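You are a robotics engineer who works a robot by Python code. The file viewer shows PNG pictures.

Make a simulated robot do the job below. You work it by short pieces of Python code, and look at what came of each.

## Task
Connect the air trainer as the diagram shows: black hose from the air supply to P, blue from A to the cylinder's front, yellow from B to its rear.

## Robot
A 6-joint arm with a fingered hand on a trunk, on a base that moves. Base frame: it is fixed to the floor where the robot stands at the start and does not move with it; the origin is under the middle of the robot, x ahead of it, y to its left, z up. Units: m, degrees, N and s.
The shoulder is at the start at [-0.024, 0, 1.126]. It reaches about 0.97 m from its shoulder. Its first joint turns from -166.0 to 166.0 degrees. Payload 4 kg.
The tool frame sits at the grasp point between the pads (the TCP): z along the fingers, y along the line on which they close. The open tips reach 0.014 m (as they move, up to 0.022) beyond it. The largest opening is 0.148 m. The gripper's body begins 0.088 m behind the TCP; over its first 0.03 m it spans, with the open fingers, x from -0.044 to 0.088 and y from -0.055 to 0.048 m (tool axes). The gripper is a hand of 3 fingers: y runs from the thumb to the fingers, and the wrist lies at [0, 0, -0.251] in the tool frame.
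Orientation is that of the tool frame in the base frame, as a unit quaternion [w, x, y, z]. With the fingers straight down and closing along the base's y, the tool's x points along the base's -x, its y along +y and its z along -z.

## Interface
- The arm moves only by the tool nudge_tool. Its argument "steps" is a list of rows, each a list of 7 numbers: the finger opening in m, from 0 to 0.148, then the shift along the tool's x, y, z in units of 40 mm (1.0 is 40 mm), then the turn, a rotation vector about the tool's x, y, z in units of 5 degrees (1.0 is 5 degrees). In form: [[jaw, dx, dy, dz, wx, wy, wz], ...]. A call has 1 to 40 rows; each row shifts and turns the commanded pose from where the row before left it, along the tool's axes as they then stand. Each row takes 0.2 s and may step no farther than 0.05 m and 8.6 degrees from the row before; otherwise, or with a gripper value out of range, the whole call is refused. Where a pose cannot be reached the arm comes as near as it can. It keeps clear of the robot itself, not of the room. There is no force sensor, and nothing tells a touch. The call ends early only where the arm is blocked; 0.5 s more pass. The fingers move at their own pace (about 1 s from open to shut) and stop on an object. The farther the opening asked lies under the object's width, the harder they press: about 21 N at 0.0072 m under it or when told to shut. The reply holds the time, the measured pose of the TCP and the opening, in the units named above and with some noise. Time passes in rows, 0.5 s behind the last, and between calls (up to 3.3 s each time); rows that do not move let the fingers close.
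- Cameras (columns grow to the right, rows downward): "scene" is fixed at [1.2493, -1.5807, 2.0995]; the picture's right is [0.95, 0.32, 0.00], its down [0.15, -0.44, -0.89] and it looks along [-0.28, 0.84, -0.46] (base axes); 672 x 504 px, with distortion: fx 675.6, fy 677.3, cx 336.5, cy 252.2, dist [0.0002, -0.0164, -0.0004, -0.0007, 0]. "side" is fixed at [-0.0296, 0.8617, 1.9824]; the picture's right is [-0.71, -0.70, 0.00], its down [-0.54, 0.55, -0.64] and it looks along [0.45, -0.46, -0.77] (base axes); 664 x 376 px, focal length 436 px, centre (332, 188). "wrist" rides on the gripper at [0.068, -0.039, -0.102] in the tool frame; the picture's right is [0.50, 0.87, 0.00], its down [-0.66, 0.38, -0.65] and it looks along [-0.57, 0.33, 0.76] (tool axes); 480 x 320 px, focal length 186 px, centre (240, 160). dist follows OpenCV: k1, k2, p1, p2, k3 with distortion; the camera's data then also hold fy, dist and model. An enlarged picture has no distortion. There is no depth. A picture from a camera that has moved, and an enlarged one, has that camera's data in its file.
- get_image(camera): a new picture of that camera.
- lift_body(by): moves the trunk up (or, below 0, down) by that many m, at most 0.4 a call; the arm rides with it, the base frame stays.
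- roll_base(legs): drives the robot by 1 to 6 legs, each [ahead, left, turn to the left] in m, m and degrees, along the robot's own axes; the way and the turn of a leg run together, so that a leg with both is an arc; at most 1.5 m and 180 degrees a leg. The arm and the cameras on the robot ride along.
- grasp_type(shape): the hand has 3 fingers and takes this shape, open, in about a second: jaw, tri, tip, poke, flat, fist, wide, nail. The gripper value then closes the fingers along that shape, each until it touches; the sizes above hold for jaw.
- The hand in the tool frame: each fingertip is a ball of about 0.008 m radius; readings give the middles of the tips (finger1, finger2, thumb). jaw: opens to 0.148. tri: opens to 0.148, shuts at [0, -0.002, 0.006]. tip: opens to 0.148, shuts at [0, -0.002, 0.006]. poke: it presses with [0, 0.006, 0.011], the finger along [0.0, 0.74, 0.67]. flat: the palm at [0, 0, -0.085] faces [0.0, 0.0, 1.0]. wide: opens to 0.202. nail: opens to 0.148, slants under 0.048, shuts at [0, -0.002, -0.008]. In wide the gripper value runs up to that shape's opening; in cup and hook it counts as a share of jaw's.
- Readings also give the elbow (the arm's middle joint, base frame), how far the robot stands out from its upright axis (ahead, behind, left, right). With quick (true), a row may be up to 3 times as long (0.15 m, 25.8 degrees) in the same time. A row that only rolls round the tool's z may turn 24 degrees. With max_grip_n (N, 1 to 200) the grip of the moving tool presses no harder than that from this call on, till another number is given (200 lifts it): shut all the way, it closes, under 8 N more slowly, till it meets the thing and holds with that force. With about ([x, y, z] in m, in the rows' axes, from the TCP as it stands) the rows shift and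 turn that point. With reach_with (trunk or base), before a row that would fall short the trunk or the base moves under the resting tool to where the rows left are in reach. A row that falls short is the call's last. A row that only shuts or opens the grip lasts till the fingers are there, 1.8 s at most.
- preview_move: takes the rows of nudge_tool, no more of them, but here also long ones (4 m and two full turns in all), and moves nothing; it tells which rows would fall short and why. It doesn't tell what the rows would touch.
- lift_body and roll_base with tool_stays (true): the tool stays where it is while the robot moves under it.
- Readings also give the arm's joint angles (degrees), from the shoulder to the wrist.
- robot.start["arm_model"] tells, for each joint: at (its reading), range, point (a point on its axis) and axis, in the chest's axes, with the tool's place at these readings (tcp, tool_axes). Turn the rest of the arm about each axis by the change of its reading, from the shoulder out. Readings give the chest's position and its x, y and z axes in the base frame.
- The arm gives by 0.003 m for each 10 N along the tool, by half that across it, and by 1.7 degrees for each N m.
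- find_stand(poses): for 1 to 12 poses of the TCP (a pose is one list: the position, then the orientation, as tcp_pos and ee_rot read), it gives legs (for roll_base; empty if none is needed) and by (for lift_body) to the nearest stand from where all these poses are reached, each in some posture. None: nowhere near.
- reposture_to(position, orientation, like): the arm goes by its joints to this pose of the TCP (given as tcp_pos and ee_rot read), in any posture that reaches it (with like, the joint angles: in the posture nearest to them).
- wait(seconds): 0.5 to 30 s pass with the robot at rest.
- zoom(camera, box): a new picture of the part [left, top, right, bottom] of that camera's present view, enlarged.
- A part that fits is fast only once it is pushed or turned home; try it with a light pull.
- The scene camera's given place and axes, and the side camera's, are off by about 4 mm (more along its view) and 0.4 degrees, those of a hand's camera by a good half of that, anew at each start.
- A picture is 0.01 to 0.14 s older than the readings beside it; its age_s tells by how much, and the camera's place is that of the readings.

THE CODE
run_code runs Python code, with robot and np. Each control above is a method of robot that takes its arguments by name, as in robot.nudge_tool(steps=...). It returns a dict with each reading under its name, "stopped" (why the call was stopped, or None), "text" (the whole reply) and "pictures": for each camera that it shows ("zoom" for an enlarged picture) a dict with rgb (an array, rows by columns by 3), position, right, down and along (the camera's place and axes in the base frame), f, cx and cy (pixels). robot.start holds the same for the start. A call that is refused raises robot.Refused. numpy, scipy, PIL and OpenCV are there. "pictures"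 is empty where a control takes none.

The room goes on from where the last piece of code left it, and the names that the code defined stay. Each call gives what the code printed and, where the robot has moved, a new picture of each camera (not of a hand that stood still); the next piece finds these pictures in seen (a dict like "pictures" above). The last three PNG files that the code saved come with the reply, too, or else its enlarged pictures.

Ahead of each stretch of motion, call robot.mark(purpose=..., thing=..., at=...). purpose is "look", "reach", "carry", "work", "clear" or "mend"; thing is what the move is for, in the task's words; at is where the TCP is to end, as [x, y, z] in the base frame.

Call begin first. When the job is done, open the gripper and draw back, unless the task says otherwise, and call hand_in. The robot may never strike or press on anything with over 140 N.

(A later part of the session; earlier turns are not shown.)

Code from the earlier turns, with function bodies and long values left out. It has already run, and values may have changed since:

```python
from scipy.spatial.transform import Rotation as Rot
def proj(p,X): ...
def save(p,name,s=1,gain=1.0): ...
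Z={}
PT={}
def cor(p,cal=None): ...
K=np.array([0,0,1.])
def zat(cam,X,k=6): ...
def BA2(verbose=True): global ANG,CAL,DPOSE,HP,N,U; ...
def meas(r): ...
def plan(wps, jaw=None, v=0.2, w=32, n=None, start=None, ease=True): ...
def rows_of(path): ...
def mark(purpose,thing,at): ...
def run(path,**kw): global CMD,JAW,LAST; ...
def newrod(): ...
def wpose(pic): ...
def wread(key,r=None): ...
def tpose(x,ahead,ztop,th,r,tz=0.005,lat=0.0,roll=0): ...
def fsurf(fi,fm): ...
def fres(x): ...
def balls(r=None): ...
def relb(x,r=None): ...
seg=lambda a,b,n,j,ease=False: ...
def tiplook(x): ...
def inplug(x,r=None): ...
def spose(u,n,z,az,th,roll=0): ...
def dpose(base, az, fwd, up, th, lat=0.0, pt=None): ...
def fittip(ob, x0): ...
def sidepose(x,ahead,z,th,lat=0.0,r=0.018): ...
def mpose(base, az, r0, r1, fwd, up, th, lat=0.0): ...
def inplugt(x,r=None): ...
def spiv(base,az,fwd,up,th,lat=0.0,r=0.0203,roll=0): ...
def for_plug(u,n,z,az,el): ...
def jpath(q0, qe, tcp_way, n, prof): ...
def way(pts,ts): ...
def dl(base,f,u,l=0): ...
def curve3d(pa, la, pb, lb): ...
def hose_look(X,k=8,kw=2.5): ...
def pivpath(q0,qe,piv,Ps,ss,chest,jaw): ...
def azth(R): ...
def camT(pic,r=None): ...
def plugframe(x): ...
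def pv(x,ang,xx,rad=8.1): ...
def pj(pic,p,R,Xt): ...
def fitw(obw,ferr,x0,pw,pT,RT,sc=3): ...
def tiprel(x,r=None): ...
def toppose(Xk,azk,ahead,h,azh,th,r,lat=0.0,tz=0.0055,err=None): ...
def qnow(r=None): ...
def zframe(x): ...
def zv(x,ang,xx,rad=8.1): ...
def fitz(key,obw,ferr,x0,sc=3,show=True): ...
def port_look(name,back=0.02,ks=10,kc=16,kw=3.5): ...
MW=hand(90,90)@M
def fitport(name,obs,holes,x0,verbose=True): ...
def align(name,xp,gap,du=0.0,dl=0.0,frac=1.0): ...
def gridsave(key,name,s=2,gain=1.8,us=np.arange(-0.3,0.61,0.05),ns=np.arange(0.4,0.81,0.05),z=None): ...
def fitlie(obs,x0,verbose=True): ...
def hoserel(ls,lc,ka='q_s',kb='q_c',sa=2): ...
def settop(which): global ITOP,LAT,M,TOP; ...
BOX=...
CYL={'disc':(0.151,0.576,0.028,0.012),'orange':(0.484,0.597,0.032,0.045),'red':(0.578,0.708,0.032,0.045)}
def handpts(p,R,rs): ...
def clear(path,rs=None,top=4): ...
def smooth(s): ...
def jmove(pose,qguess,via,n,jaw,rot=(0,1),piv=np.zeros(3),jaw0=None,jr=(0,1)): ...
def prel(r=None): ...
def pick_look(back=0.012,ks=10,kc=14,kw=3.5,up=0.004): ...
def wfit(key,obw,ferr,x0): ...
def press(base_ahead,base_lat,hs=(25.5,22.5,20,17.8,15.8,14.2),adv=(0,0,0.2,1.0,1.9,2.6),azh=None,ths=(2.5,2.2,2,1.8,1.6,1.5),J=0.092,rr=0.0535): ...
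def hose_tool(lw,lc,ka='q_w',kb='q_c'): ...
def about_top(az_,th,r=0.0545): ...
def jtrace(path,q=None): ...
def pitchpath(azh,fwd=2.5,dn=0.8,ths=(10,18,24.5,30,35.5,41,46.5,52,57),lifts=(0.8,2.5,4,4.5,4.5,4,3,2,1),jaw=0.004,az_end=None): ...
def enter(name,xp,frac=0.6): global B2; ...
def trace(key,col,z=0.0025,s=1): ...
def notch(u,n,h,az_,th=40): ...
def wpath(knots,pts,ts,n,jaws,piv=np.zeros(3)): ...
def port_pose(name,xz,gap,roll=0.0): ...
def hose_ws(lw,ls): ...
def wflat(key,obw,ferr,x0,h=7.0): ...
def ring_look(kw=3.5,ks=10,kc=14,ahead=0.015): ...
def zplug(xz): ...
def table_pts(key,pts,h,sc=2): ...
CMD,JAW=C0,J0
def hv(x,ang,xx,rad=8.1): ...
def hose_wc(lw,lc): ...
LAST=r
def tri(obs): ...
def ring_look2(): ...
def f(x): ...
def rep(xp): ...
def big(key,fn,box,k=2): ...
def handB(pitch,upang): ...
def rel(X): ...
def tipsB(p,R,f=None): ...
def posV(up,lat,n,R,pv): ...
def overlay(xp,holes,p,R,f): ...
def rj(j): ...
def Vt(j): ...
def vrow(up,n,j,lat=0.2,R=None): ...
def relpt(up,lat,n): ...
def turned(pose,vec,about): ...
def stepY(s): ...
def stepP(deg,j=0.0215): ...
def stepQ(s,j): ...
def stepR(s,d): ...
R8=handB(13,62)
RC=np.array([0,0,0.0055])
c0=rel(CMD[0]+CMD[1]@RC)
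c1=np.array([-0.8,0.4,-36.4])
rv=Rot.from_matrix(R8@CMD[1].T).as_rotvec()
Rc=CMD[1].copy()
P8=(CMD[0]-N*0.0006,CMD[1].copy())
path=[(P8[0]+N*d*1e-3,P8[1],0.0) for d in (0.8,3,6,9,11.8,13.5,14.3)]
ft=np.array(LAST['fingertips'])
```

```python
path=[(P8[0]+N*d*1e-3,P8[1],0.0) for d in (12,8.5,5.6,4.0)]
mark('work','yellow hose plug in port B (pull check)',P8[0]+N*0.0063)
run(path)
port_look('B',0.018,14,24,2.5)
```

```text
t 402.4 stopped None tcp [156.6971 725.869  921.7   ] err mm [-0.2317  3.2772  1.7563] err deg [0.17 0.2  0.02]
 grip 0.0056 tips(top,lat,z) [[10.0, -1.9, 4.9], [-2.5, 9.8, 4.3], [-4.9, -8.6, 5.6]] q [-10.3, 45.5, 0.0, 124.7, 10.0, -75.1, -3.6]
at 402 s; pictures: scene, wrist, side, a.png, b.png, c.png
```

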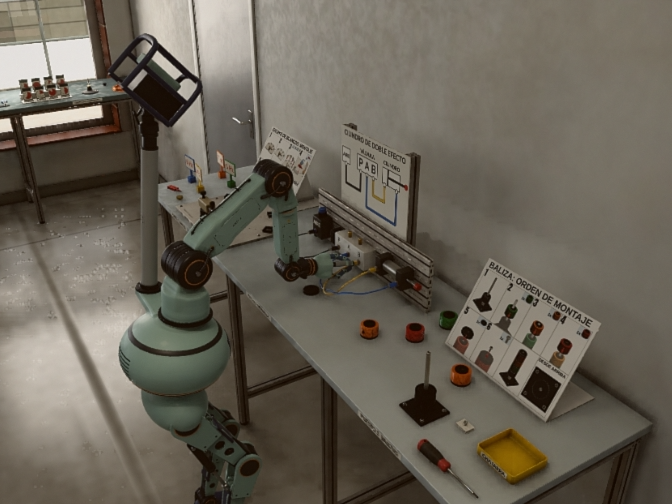

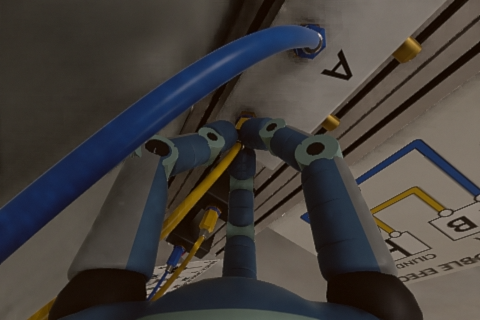

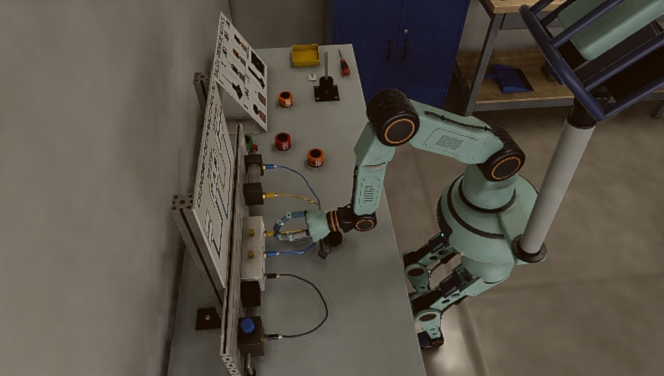

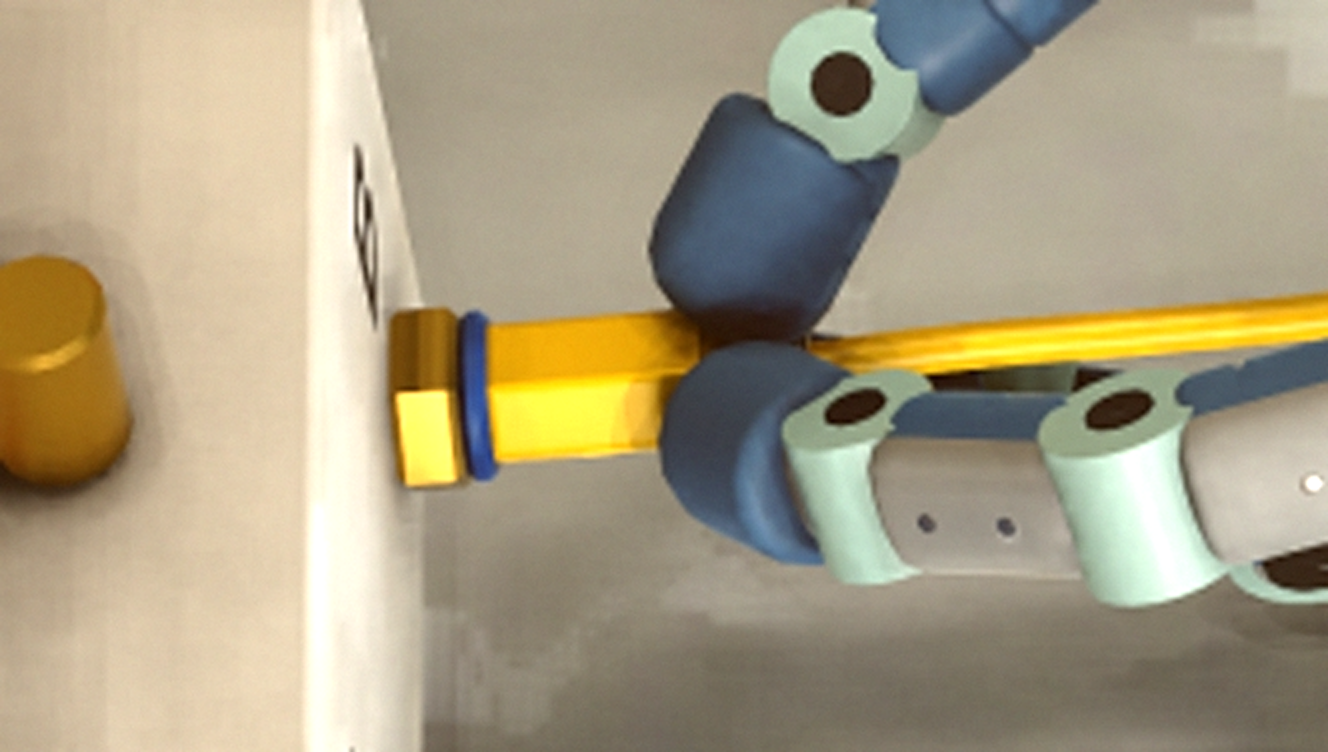

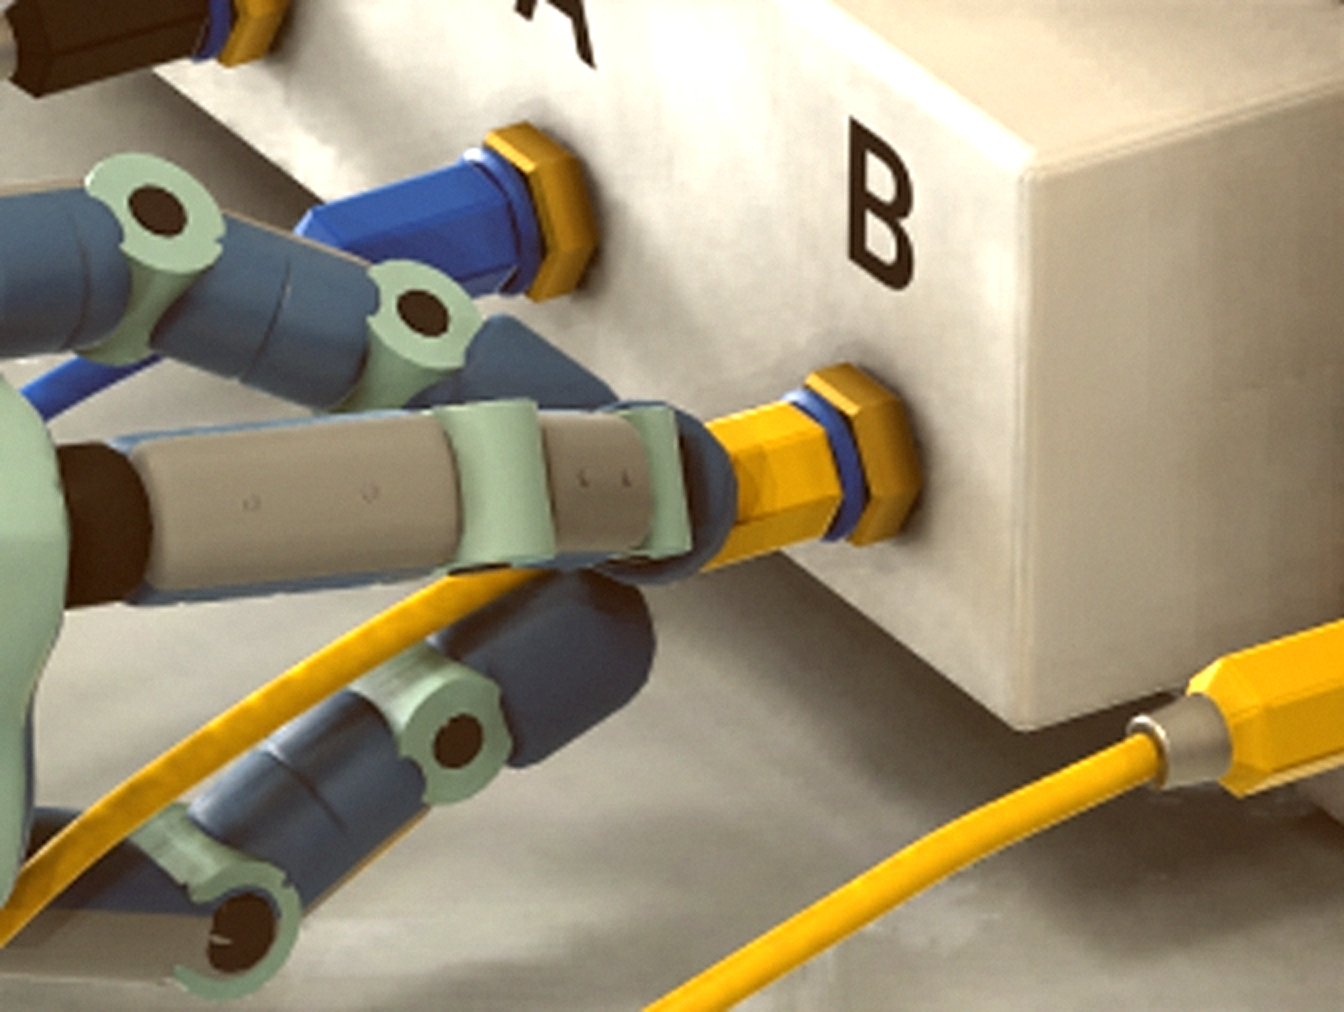

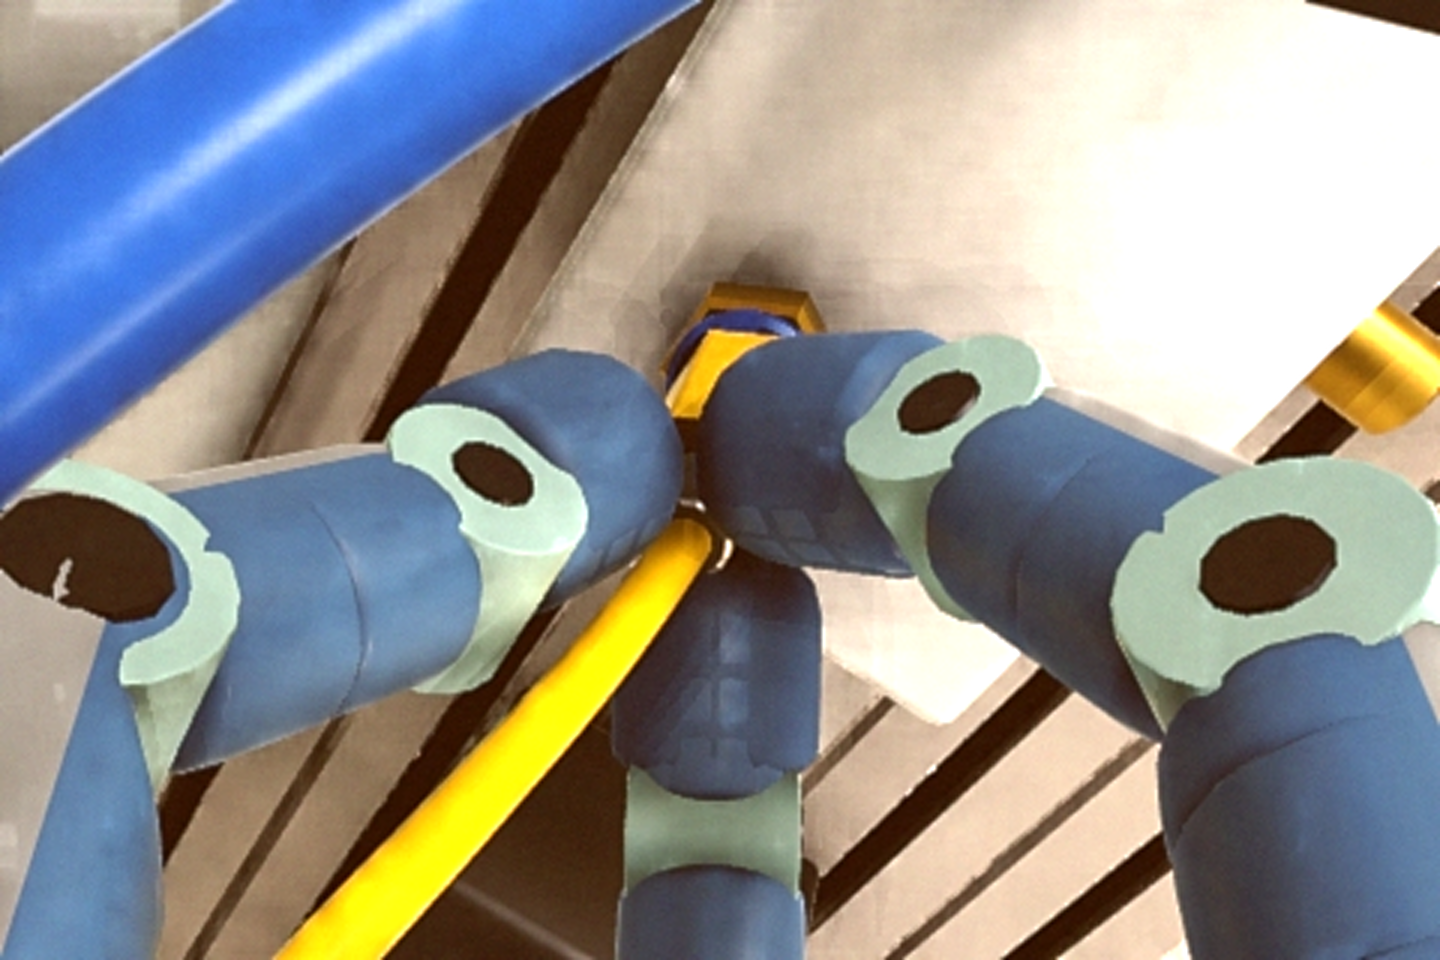

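```python
P9=(CMD[0].copy(),CMD[1].copy())
seq=[(0.02,1.5,0,0,0),(0.035,5,-4,-2,0),(0.048,9,-13,-5,1),(0.05,16,-22,-10,2.5),(0.05,32,-26,-18,5),(0.05,60,-26,-32,9),(0.06,95,-25,-52,14),(0.075,128,-23,-76,19),(0.09,153,-21,-98,23),(0.1,167,-20,-112,25),(0.1,171,-20,-116,26)]
path=[(P9[0]+(K*up+U*la+N*n_)*1e-3,Rot.from_rotvec(-U*np.radians(pt)).as_matrix()@P9[1],j) for j,up,la,n_,pt in seq]
clear(path,top=6); jtrace(path)
rw=rows_of(path); print(np.round(np.linalg.norm(np.array(rw)[:,1:4],axis=1)*40))
print(robot.preview_move(steps=rw)['text'])
```

```text
clear mm: [('table', 12, 0, 'fing'), ('bluA', 16, 2, 'fing'), ('cB', 22, 0, 'fing'), ('disc', 25, 0, 'body'), ('bluA2', 28, 2, 'fing'), ('cA', 31, 2, 'fing')]
end q [-17.6  -2.8   0.  137.3  51.4 -18.7 -42.9] max step [ 1.5  9.9  0.   3.1 10.2 12.1 10.3]
[ 1.  6. 10. 12. 18. 31. 40. 41. 33. 20.  6.]
every row is in reach
fingertips at the last pose, as now bent (base frame): [[0.491, 0.39, 1.092], [0.505, 0.381, 1.095], [0.493, 0.378, 1.081]]
at 402 s; pictures: scene, wrist, side
```

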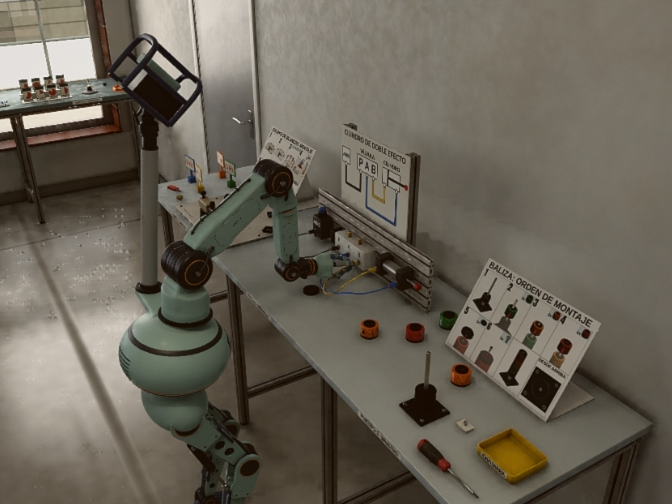

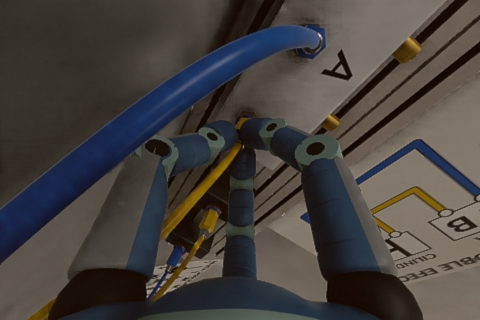

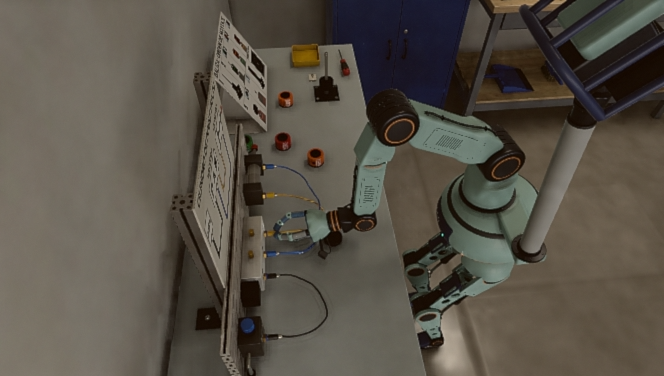

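```python
path=[(P9[0]+(K*up+U*la+N*n_)*1e-3,Rot.from_rotvec(-U*np.radians(pt*0.55)).as_matrix()@P9[1],j) for j,up,la,n_,pt in seq]
clear(path,top=4); jtrace(path)
mark('clear','yellow hose',path[-1][0])
run(path)
Xs=(PT['P']+PT['B'])/2+U*0.035-N*0.06
Z['f_s']=zat('side',Xs,2.3); Z['f_c']=zat('scene',Xs,3.5)
save(Z['f_s'],'a.png',2,2.0); save(Z['f_c'],'b.png',2,2.2)
```

```text
clear mm: [('table', 12, 0, 'fing'), ('bluA', 16, 2, 'fing'), ('cB', 22, 0, 'fing'), ('disc', 25, 0, 'body')]
end q [-18.9   0.4   0.  144.2  29.2 -37.5 -19.6] max step [1.5 9.1 0.  3.9 3.7 7.9 3.8]
t 405.0 stopped None tcp [ 135.9631  607.3355 1092.4   ] err mm [-0.9657  0.7437  1.4563] err deg [-0.18 -0.    0.25]
 grip 0.098 tips(top,lat,z) [[57.2, -0.6, 6.6], [-28.0, 50.2, 5.5], [-29.5, -51.1, 6.3]] q [-18.8, 0.0, 0.0, 143.9, 29.1, -36.6, -19.8]
at 405 s; pictures: scene, wrist, side, a.png, b.png
```

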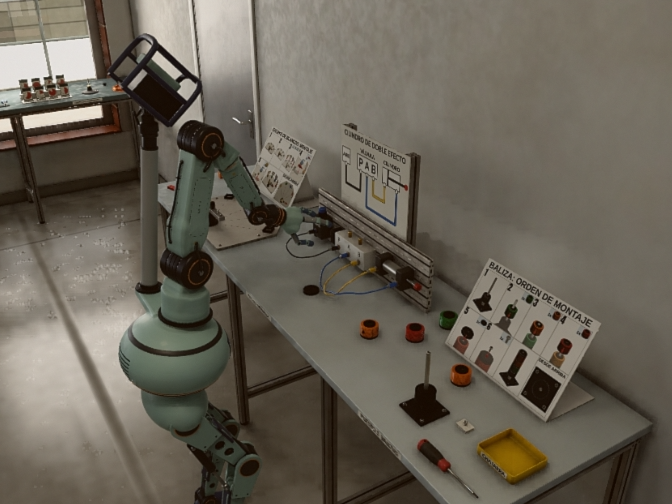

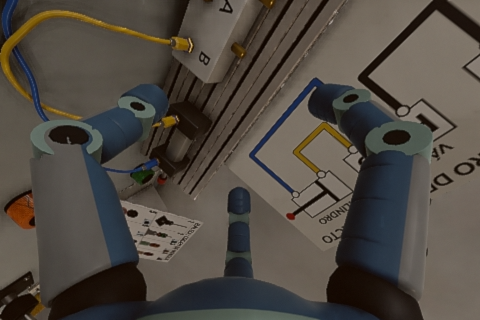

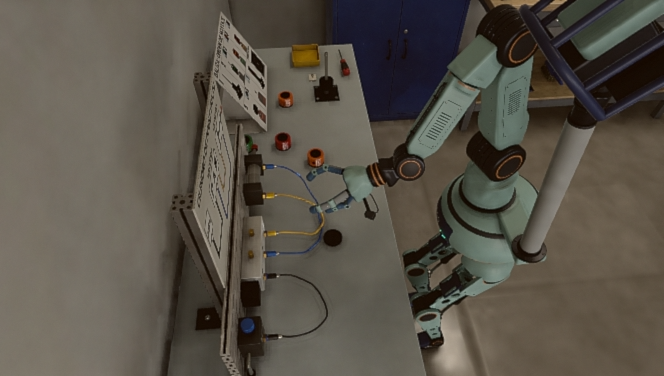

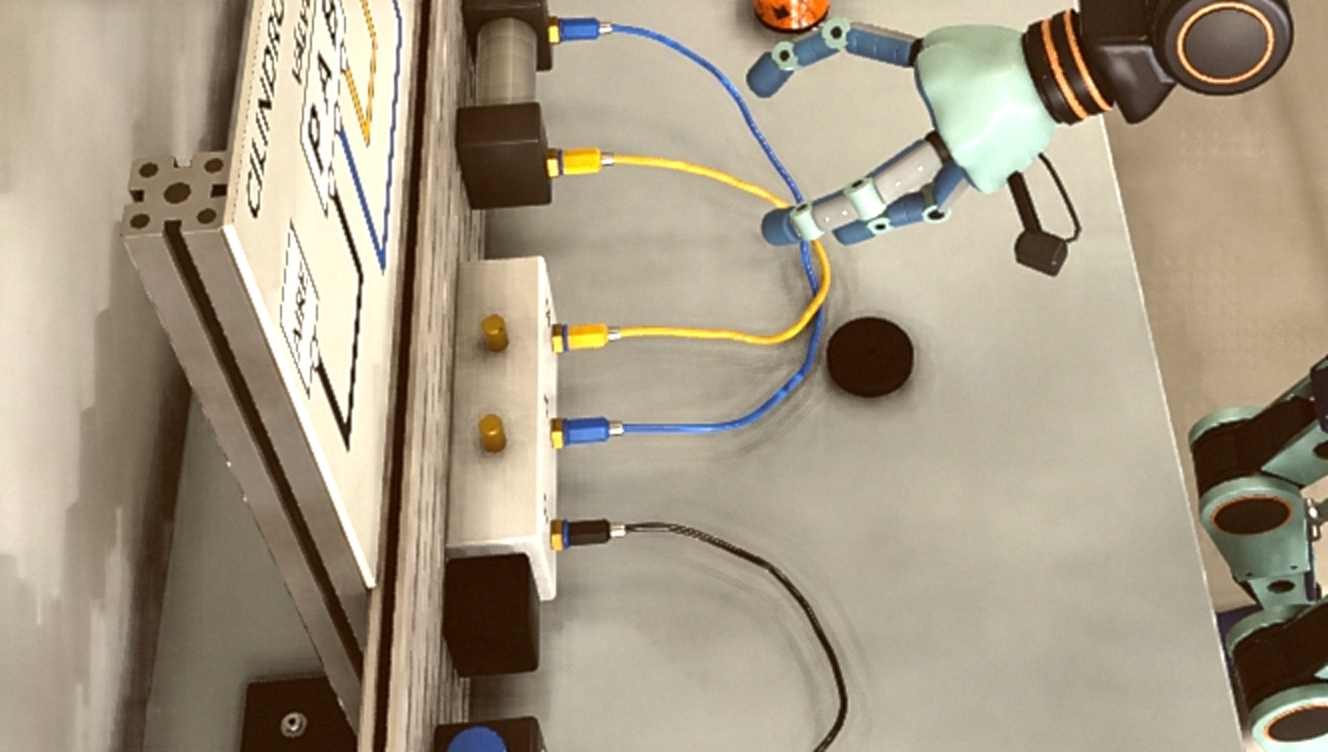

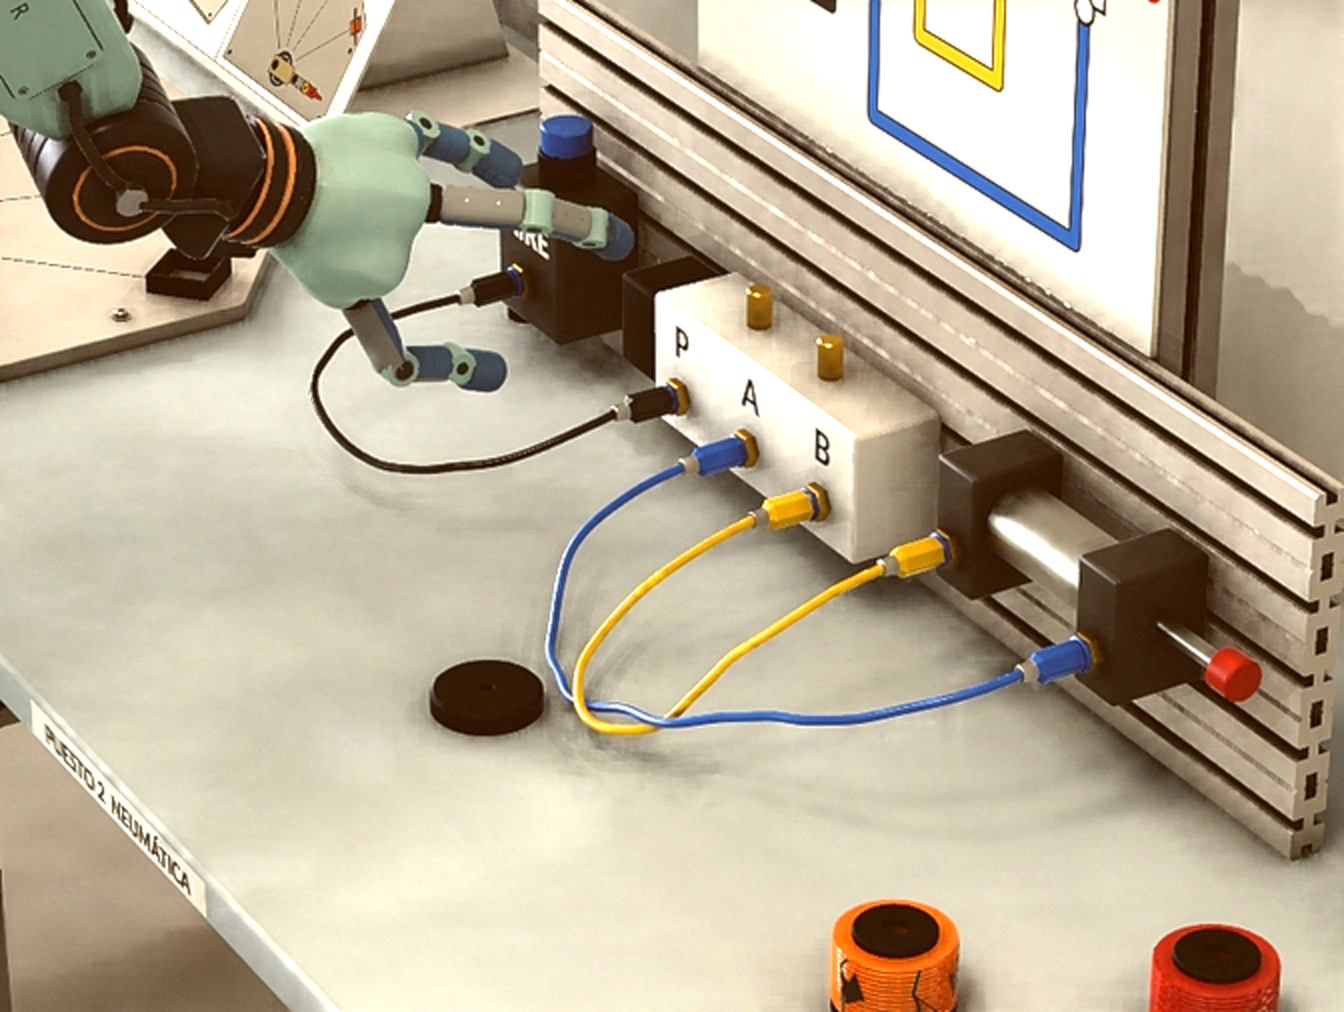

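```python
from PIL import Image, ImageDraw
names=list(PT.keys()); print(names)
sheet=Image.new('RGB',(1320,750))
for i,nm in enumerate(names[:6]):
    z=zat('side',PT[nm]-N*0.012,18); im=Image.fromarray(z['rgb']); 
    arr=(np.clip(np.array(im)/255.*2.0,0,1)*255).astype(np.uint8); im=Image.fromarray(arr).resize((440,250))
    ImageDraw.Draw(im).text((5,5),nm,fill=(255,0,0)); sheet.paste(im,((i%3)*440,(i//3)*250))
for i,nm in enumerate(['AIR','REAR','FRONT']):
    z=zat('scene',PT[nm]-N*0.012,36); arr=(np.clip(z['rgb']/255.*2.4,0,1)*255).astype(np.uint8); im=Image.fromarray(arr).resize((440,330)).crop((0,40,440,290))
    ImageDraw.Draw(im).text((5,5),nm,fill=(255,0,0)); sheet.paste(im,(i*440,500))
sheet.save('a.png')
for cam,fn in (('scene','b.png'),('side','c.png')):
    a0=robot.start['pictures'][cam]['rgb']; a1=robot.get_image(camera=cam)['pictures'][cam]['rgb']
    both=np.concatenate([a0,a1],axis=1); Image.fromarray((np.clip(both/255.*1.8,0,1)*255).astype(np.uint8)).save(fn)
```

```text
['AIR', 'P', 'A', 'B', 'REAR', 'FRONT', 'y1tip', 'y1back', 'y2tip', 'y2back', 'b1tip', 'b1back', 'b2tip', 'b2back', 'k1tip', 'k1back', 'k2tip', 'k2back', 'knob', 'sil1', 'disc', 'orange', 'red', 'f1_0', 'f2_0', 'th_0', 'v0f', 'v1b', 'v1f', 'v2f']
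at 405 s; pictures: a.png, b.png, c.png
```

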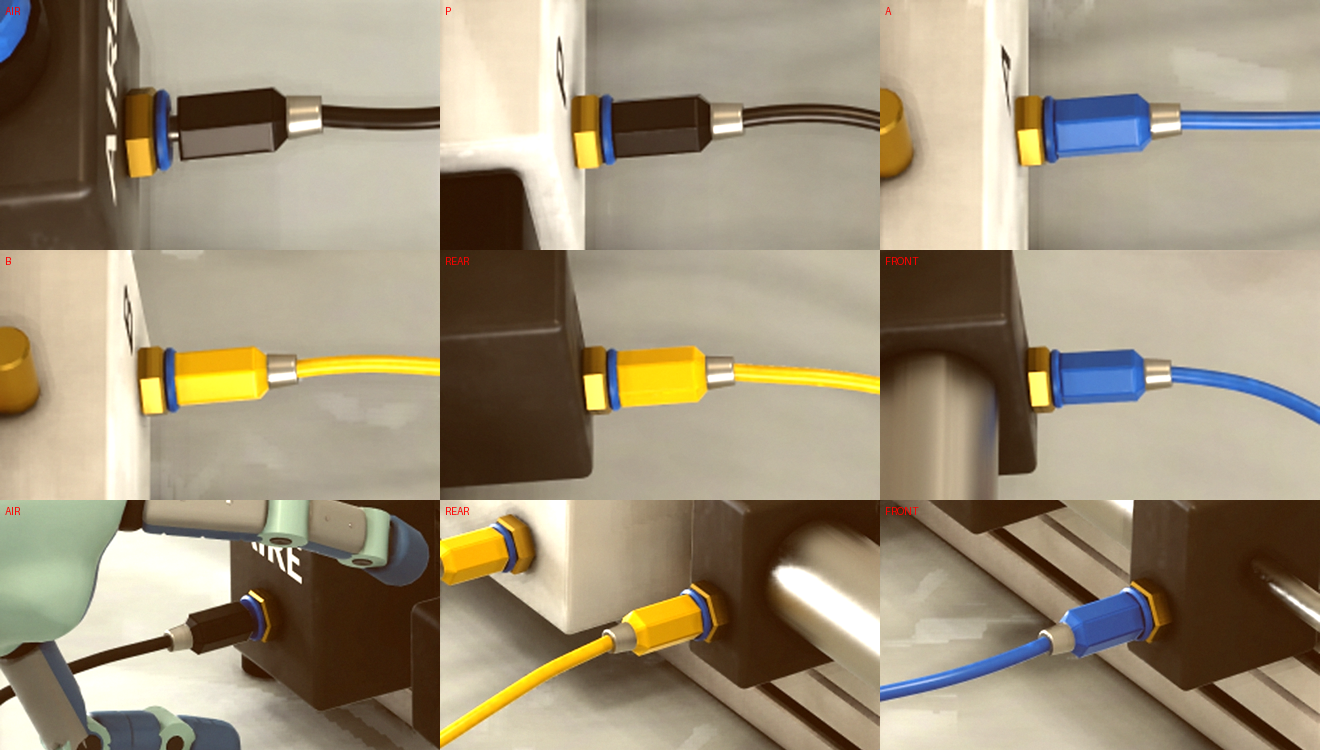

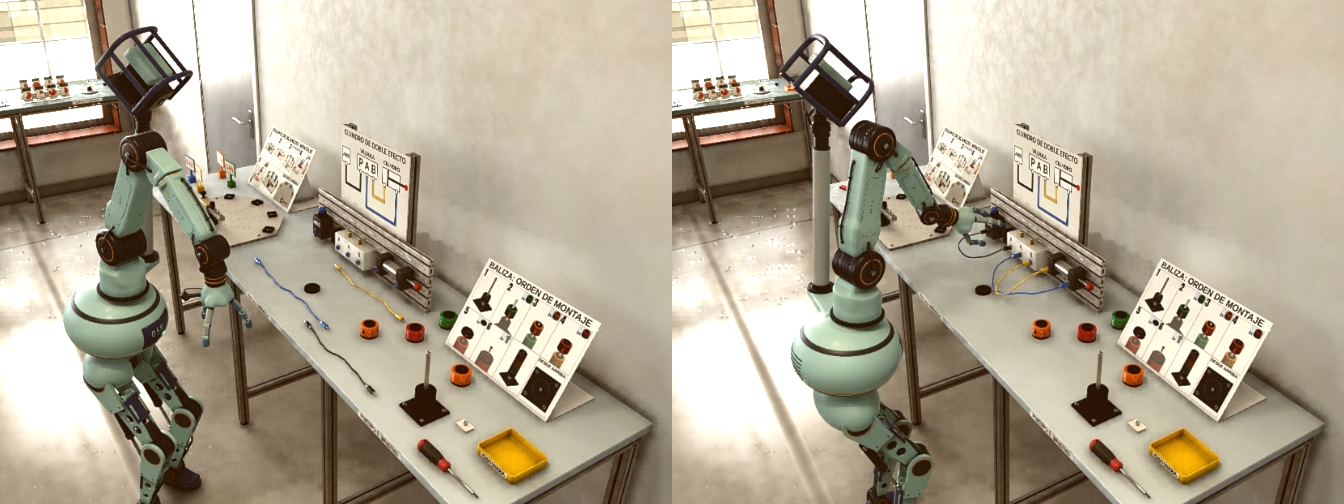

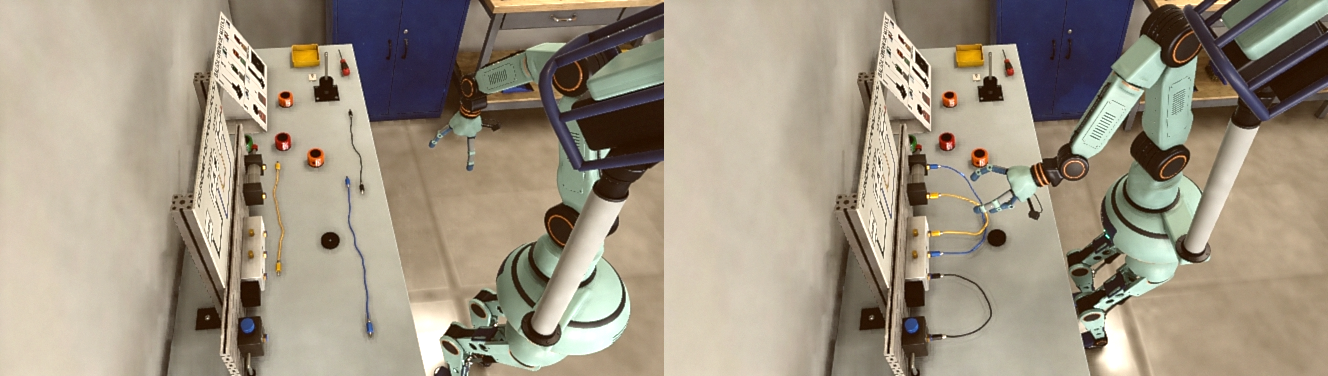

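```python
Z['g_a']=zat('side',PT['AIR']-N*0.012,18); Z['g_p']=zat('side',PT['P']-N*0.012,18); Z['g_c']=zat('scene',PT['AIR']-N*0.012,36)
save(Z['g_a'],'a.png',2,2.4); save(Z['g_p'],'b.png',2,2.4); save(Z['g_c'],'c.png',2,2.8)
for k,nm in (('g_a','AIR'),('g_p','P')):
    pic=cor(Z[k]); print(nm,[np.round(np.array(proj(pic,PT[nm]-N*d))*2,1).tolist() for d in (0,0.010,0.033)])
print(sorted(k for k in Z.keys()))
```

```text
AIR [[508.7, 389.8], [638.3, 377.8], [935.8, 350.2]]
P [[522.1, 386.8], [639.8, 376.9], [910.2, 354.2]]
['W1', 'a1', 'a2', 'a3', 'b_c', 'b_s', 'd0_c', 'd0_w', 'd1', 'd2', 'd3', 'd4', 'd5', 'd6', 'd7', 'f_c', 'f_s', 'f_w', 'g_a', 'g_c', 'g_p', 'g_s', 'g_w', 'h1', 'h2', 'h3', 'h4', 'h_c', 'h_s', 'h_w', 'k_c', 'k_s', 'k_w', 'k_w2', 'm1', 'm2', 'm3', 'o_c', 'o_s', 'pP', 'p_c', 'p_s', 'p_w', 'q_c', 'q_s', 'q_w', 'q_w0', 'r1', 'r2', 'r_c', 'r_s', 'r_w', 's1', 's2', 's3', 's4', 's5', 'sc', 'scene', 'si', 'side', 't_c', 't_s', 't_w', 'v', 'v2', 'w0', 'w1', 'w2', 'w3', 'w4', 'w5', 'w6', 'w7', 'w8', 'w9', 'wr', 'y_c', 'y_s']
at 405 s; pictures: a.png, b.png, c.png
```

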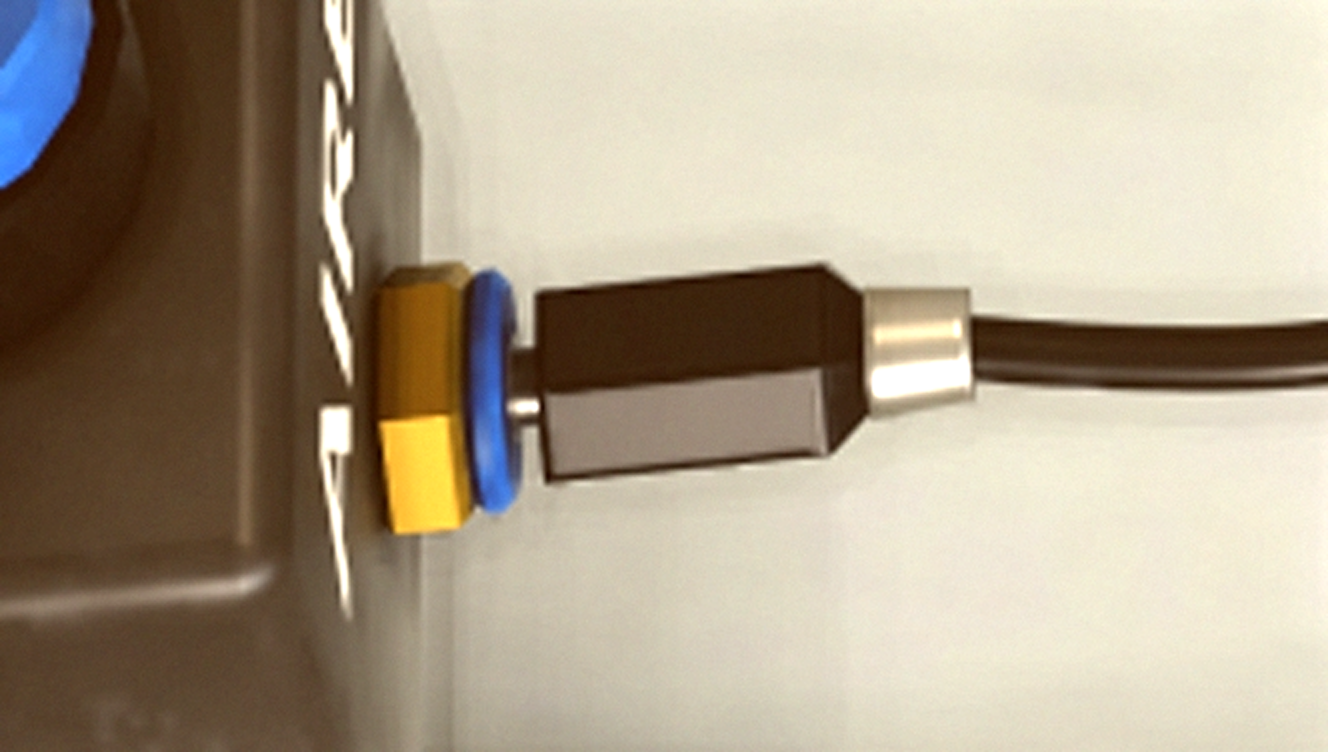

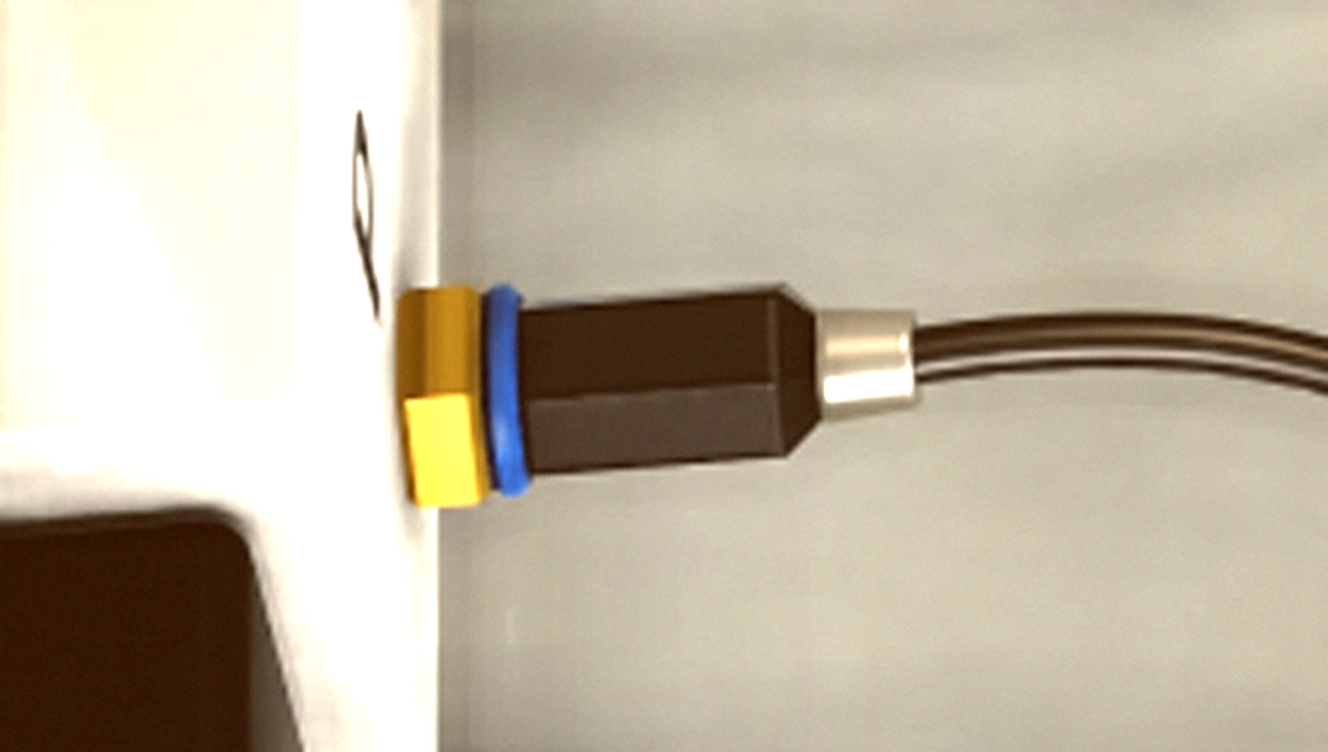

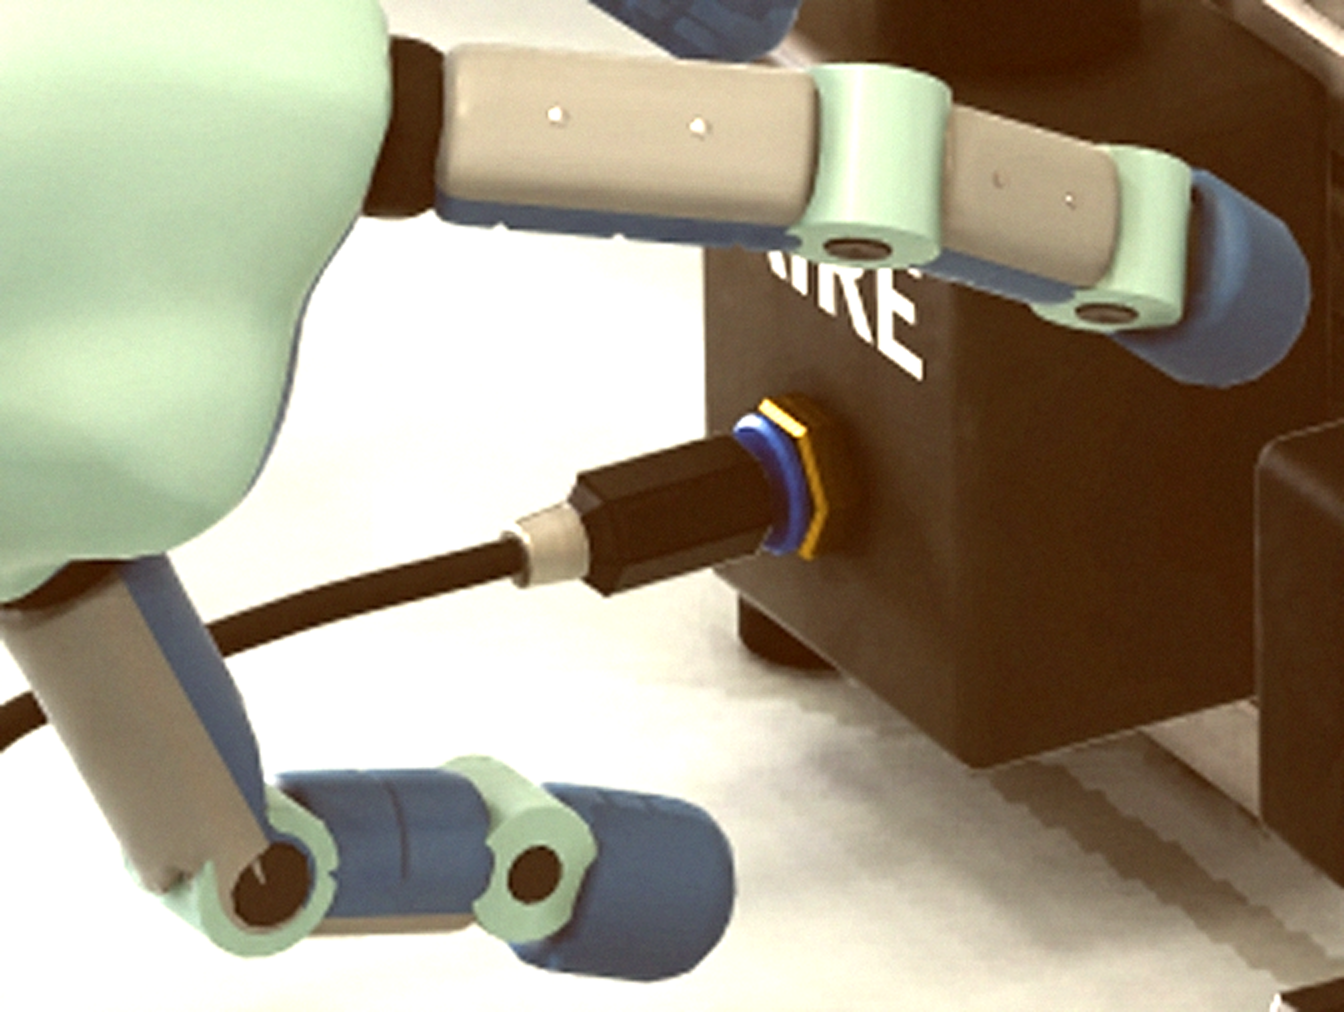

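```python
def relA(X): return np.round(MW.T@(X-PT['AIR'])*1e3,1)
def posA(up,lat,n,R): return PT['AIR']+MW@(np.array([up,lat,n])*1e-3)-R@RC
for pitch,ua in ((14,0),(17,0),(13,62)):
    RA=handB(pitch,ua)
    path=plan([(posA(75,12,-62,RA),RA),(posA(22,0,-38,RA),RA),(posA(-0.8,0,-32.6,RA),RA)],jaw=0.04,v=0.2,w=36)
    print(pitch,ua,len(path)); clear(path,top=5); Q=jtrace(path)
    if (pitch,ua)==(14,0): print(np.round(Q)); print([relA(p+R@RC).tolist() for p,R,j in path]); print(robot.preview_move(steps=rows_of(path))['text'])
print(BOX.keys(),CYL.keys())
```

```text
14 0 18
clear mm: [('cAIR', 21, 17, 'fing'), ('air', 27, 17, 'fing'), ('table', 32, 17, 'fing'), ('blk', 33, 17, 'body'), ('knob', 45, 16, 'fing')]
end q [-45.1  55.2   0.   94.3  51.6 -62.9  36.4] max step [5.  4.3 0.  3.7 4.1 4.1 7. ]
[[-19.   0.   0. 144.  29. -37. -20.]
 [-21.   1.   0. 144.  31. -39. -18.]
 [-25.   3.   0. 143.  34. -42. -13.]
 [-30.   6.   0. 141.  38. -46.  -6.]
 [-34.  10.   0. 138.  42. -50.   1.]
 [-37.  14.   0. 135.  45. -53.   8.]
 [-40.  17.   0. 132.  47. -55.  13.]
 [-43.  21.   0. 128.  49. -58.  18.]
 [-44.  25.   0. 125.  51. -59.  23.]
 [-46.  28.   0. 121.  52. -61.  26.]
 [-46.  32.   0. 118.  53. -62.  29.]
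 [-47.  35.   0. 114.  54. -62.  32.]
 [-47.  38.   0. 111.  54. -63.  33.]
 [-47.  41.   0. 107.  55. -63.  34.]
 [-47.  43.   0. 104.  55. -63.  34.]
 [-47.  47.   0. 101.  54. -62.  34.]
 [-46.  52.   0.  97.  53. -63.  35.]
 [-45.  54.   0.  95.  52. -63.  36.]
 [-45.  55.   0.  94.  52. -63.  36.]]
[[168.9, 280.9, -148.5], [168.4, 257.1, -145.9], [166.5, 224.8, -141.7], [163.3, 194.7, -136.7], [158.9, 166.8, -131.1], [153.3, 140.9, -124.9], [146.7, 117.3, -118.2], [138.9, 95.7, -111.1], [130.3, 76.3, -103.6], [120.6, 59.1, -95.7], [110.2, 44.0, -87.4], [98.9, 31.0, -79.0], [87.0, 20.2, -70.3], [74.3, 11.6, -61.5], [53.1, 4.2, -50.2], [25.6, 0.1, -39.1], [7.3, 0.0, -34.2], [-0.8, 0.0, -32.6]]
every row is in reach
fingertips at the last pose, as now bent (base frame): [[0.356, 0.671, 0.976], [0.382, 0.622, 0.892], [0.305, 0.686, 0.892]]
17 0 18
clear mm: [('cAIR', 19, 17, 'fing'), ('air', 26, 17, 'fing'), ('table', 33, 17, 'fing'), ('blk', 35, 17, 'body'), ('knob', 44, 16, 'fing')]
end q [-45.   53.7   0.   94.5  53.4 -59.3  34.6] max step [5.  4.3 0.  3.6 4.7 3.5 6.5]
13 62 13
clear mm: [('table', 7, 12, 'fing'), ('cAIR', 23, 12, 'fing'), ('air', 30, 12, 'fing'), ('blk', 32, 12, 'body'), ('board', 49, 12, 'cam')]
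end q [-45.1  55.8   0.   94.2  51.  -64.1 -25.1] max step [6.8 5.7 0.  5.3 6.3 6.  2.2]
dict_keys(['valve', 'sol', 'air', 'knob', 'rail', 'diag', 'cyl', 'rod', 'sil', 'board', 'cAIR', 'cP', 'cA', 'cB', 'cREAR', 'cFRONT', 'yelR']) dict_keys(['disc', 'orange', 'red', 'blk', 'blk2', 'blkP', 'bluA', 'bluA2', 'bluA3', 'bF', 'bF2', 'bF3', 'bF4', 'bF5'])
at 405 s; pictures: scene, wrist, side
```

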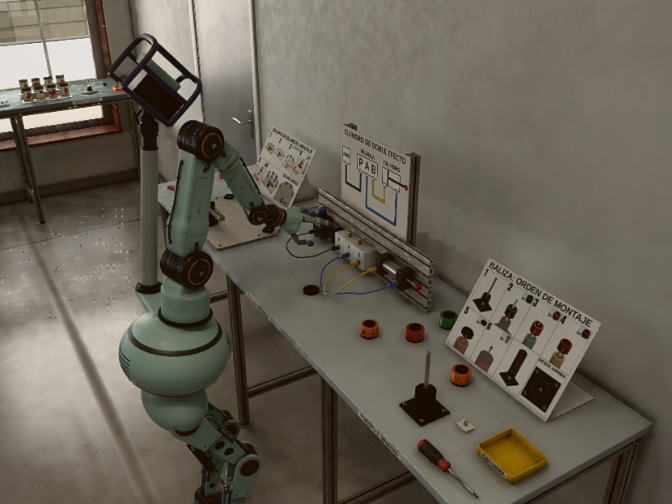

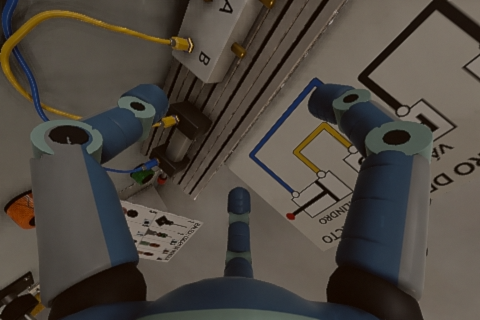

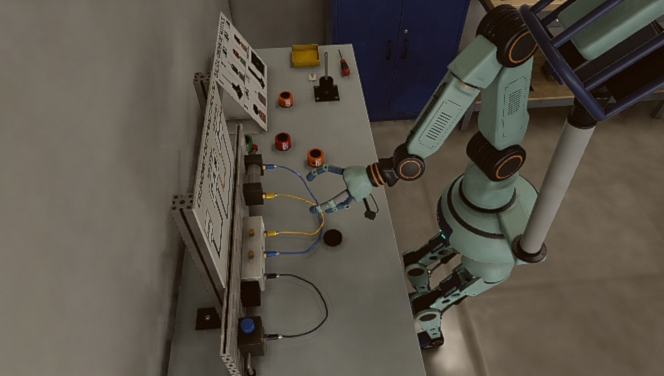

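```python
RA=handB(15,0)
path=plan([(posA(75,8,-62,RA),RA),(posA(22,0,-38,RA),RA),(posA(-1.2,0.3,-32.8,RA),RA)],jaw=0.04,v=0.2,w=36)
clear(path)
mark('mend','black hose plug at the air supply',path[-1][0])
run(path)
port_look('AIR',0.018,13,24,2.5)
ft=np.array(LAST['fingertips'])
def tipsA(p,R): return [relA(p+R@t).tolist() for t in ft]
print(tipsA(*CMD),tipsA(*meas(LAST)))
```

```text
clear mm: [('cAIR', 20, 17, 'fing'), ('air', 27, 17, 'fing'), ('table', 32, 17, 'fing'), ('blk', 33, 17, 'body')]
t 409.0 stopped None tcp [-153.8439  723.0472  920.2   ] err mm [0.3736 0.1825 0.4773] err deg [-0.02  0.22 -0.05]
 grip 0.038 tips(top,lat,z) [[27.7, -0.2, 5.9], [-13.6, 23.8, 5.9], [-13.9, -24.7, 6.2]] q [-45.1, 54.6, 0.0, 94.4, 52.3, -61.6, 35.8]
[[25.5, 0.1, -25.2], [-14.5, 24.1, -35.9], [-14.8, -24.4, -35.7]] [[25.9, 0.6, -25.0], [-14.1, 24.4, -35.8], [-14.2, -24.0, -35.5]]
at 409 s; pictures: scene, wrist, side, a.png, b.png, c.png
```

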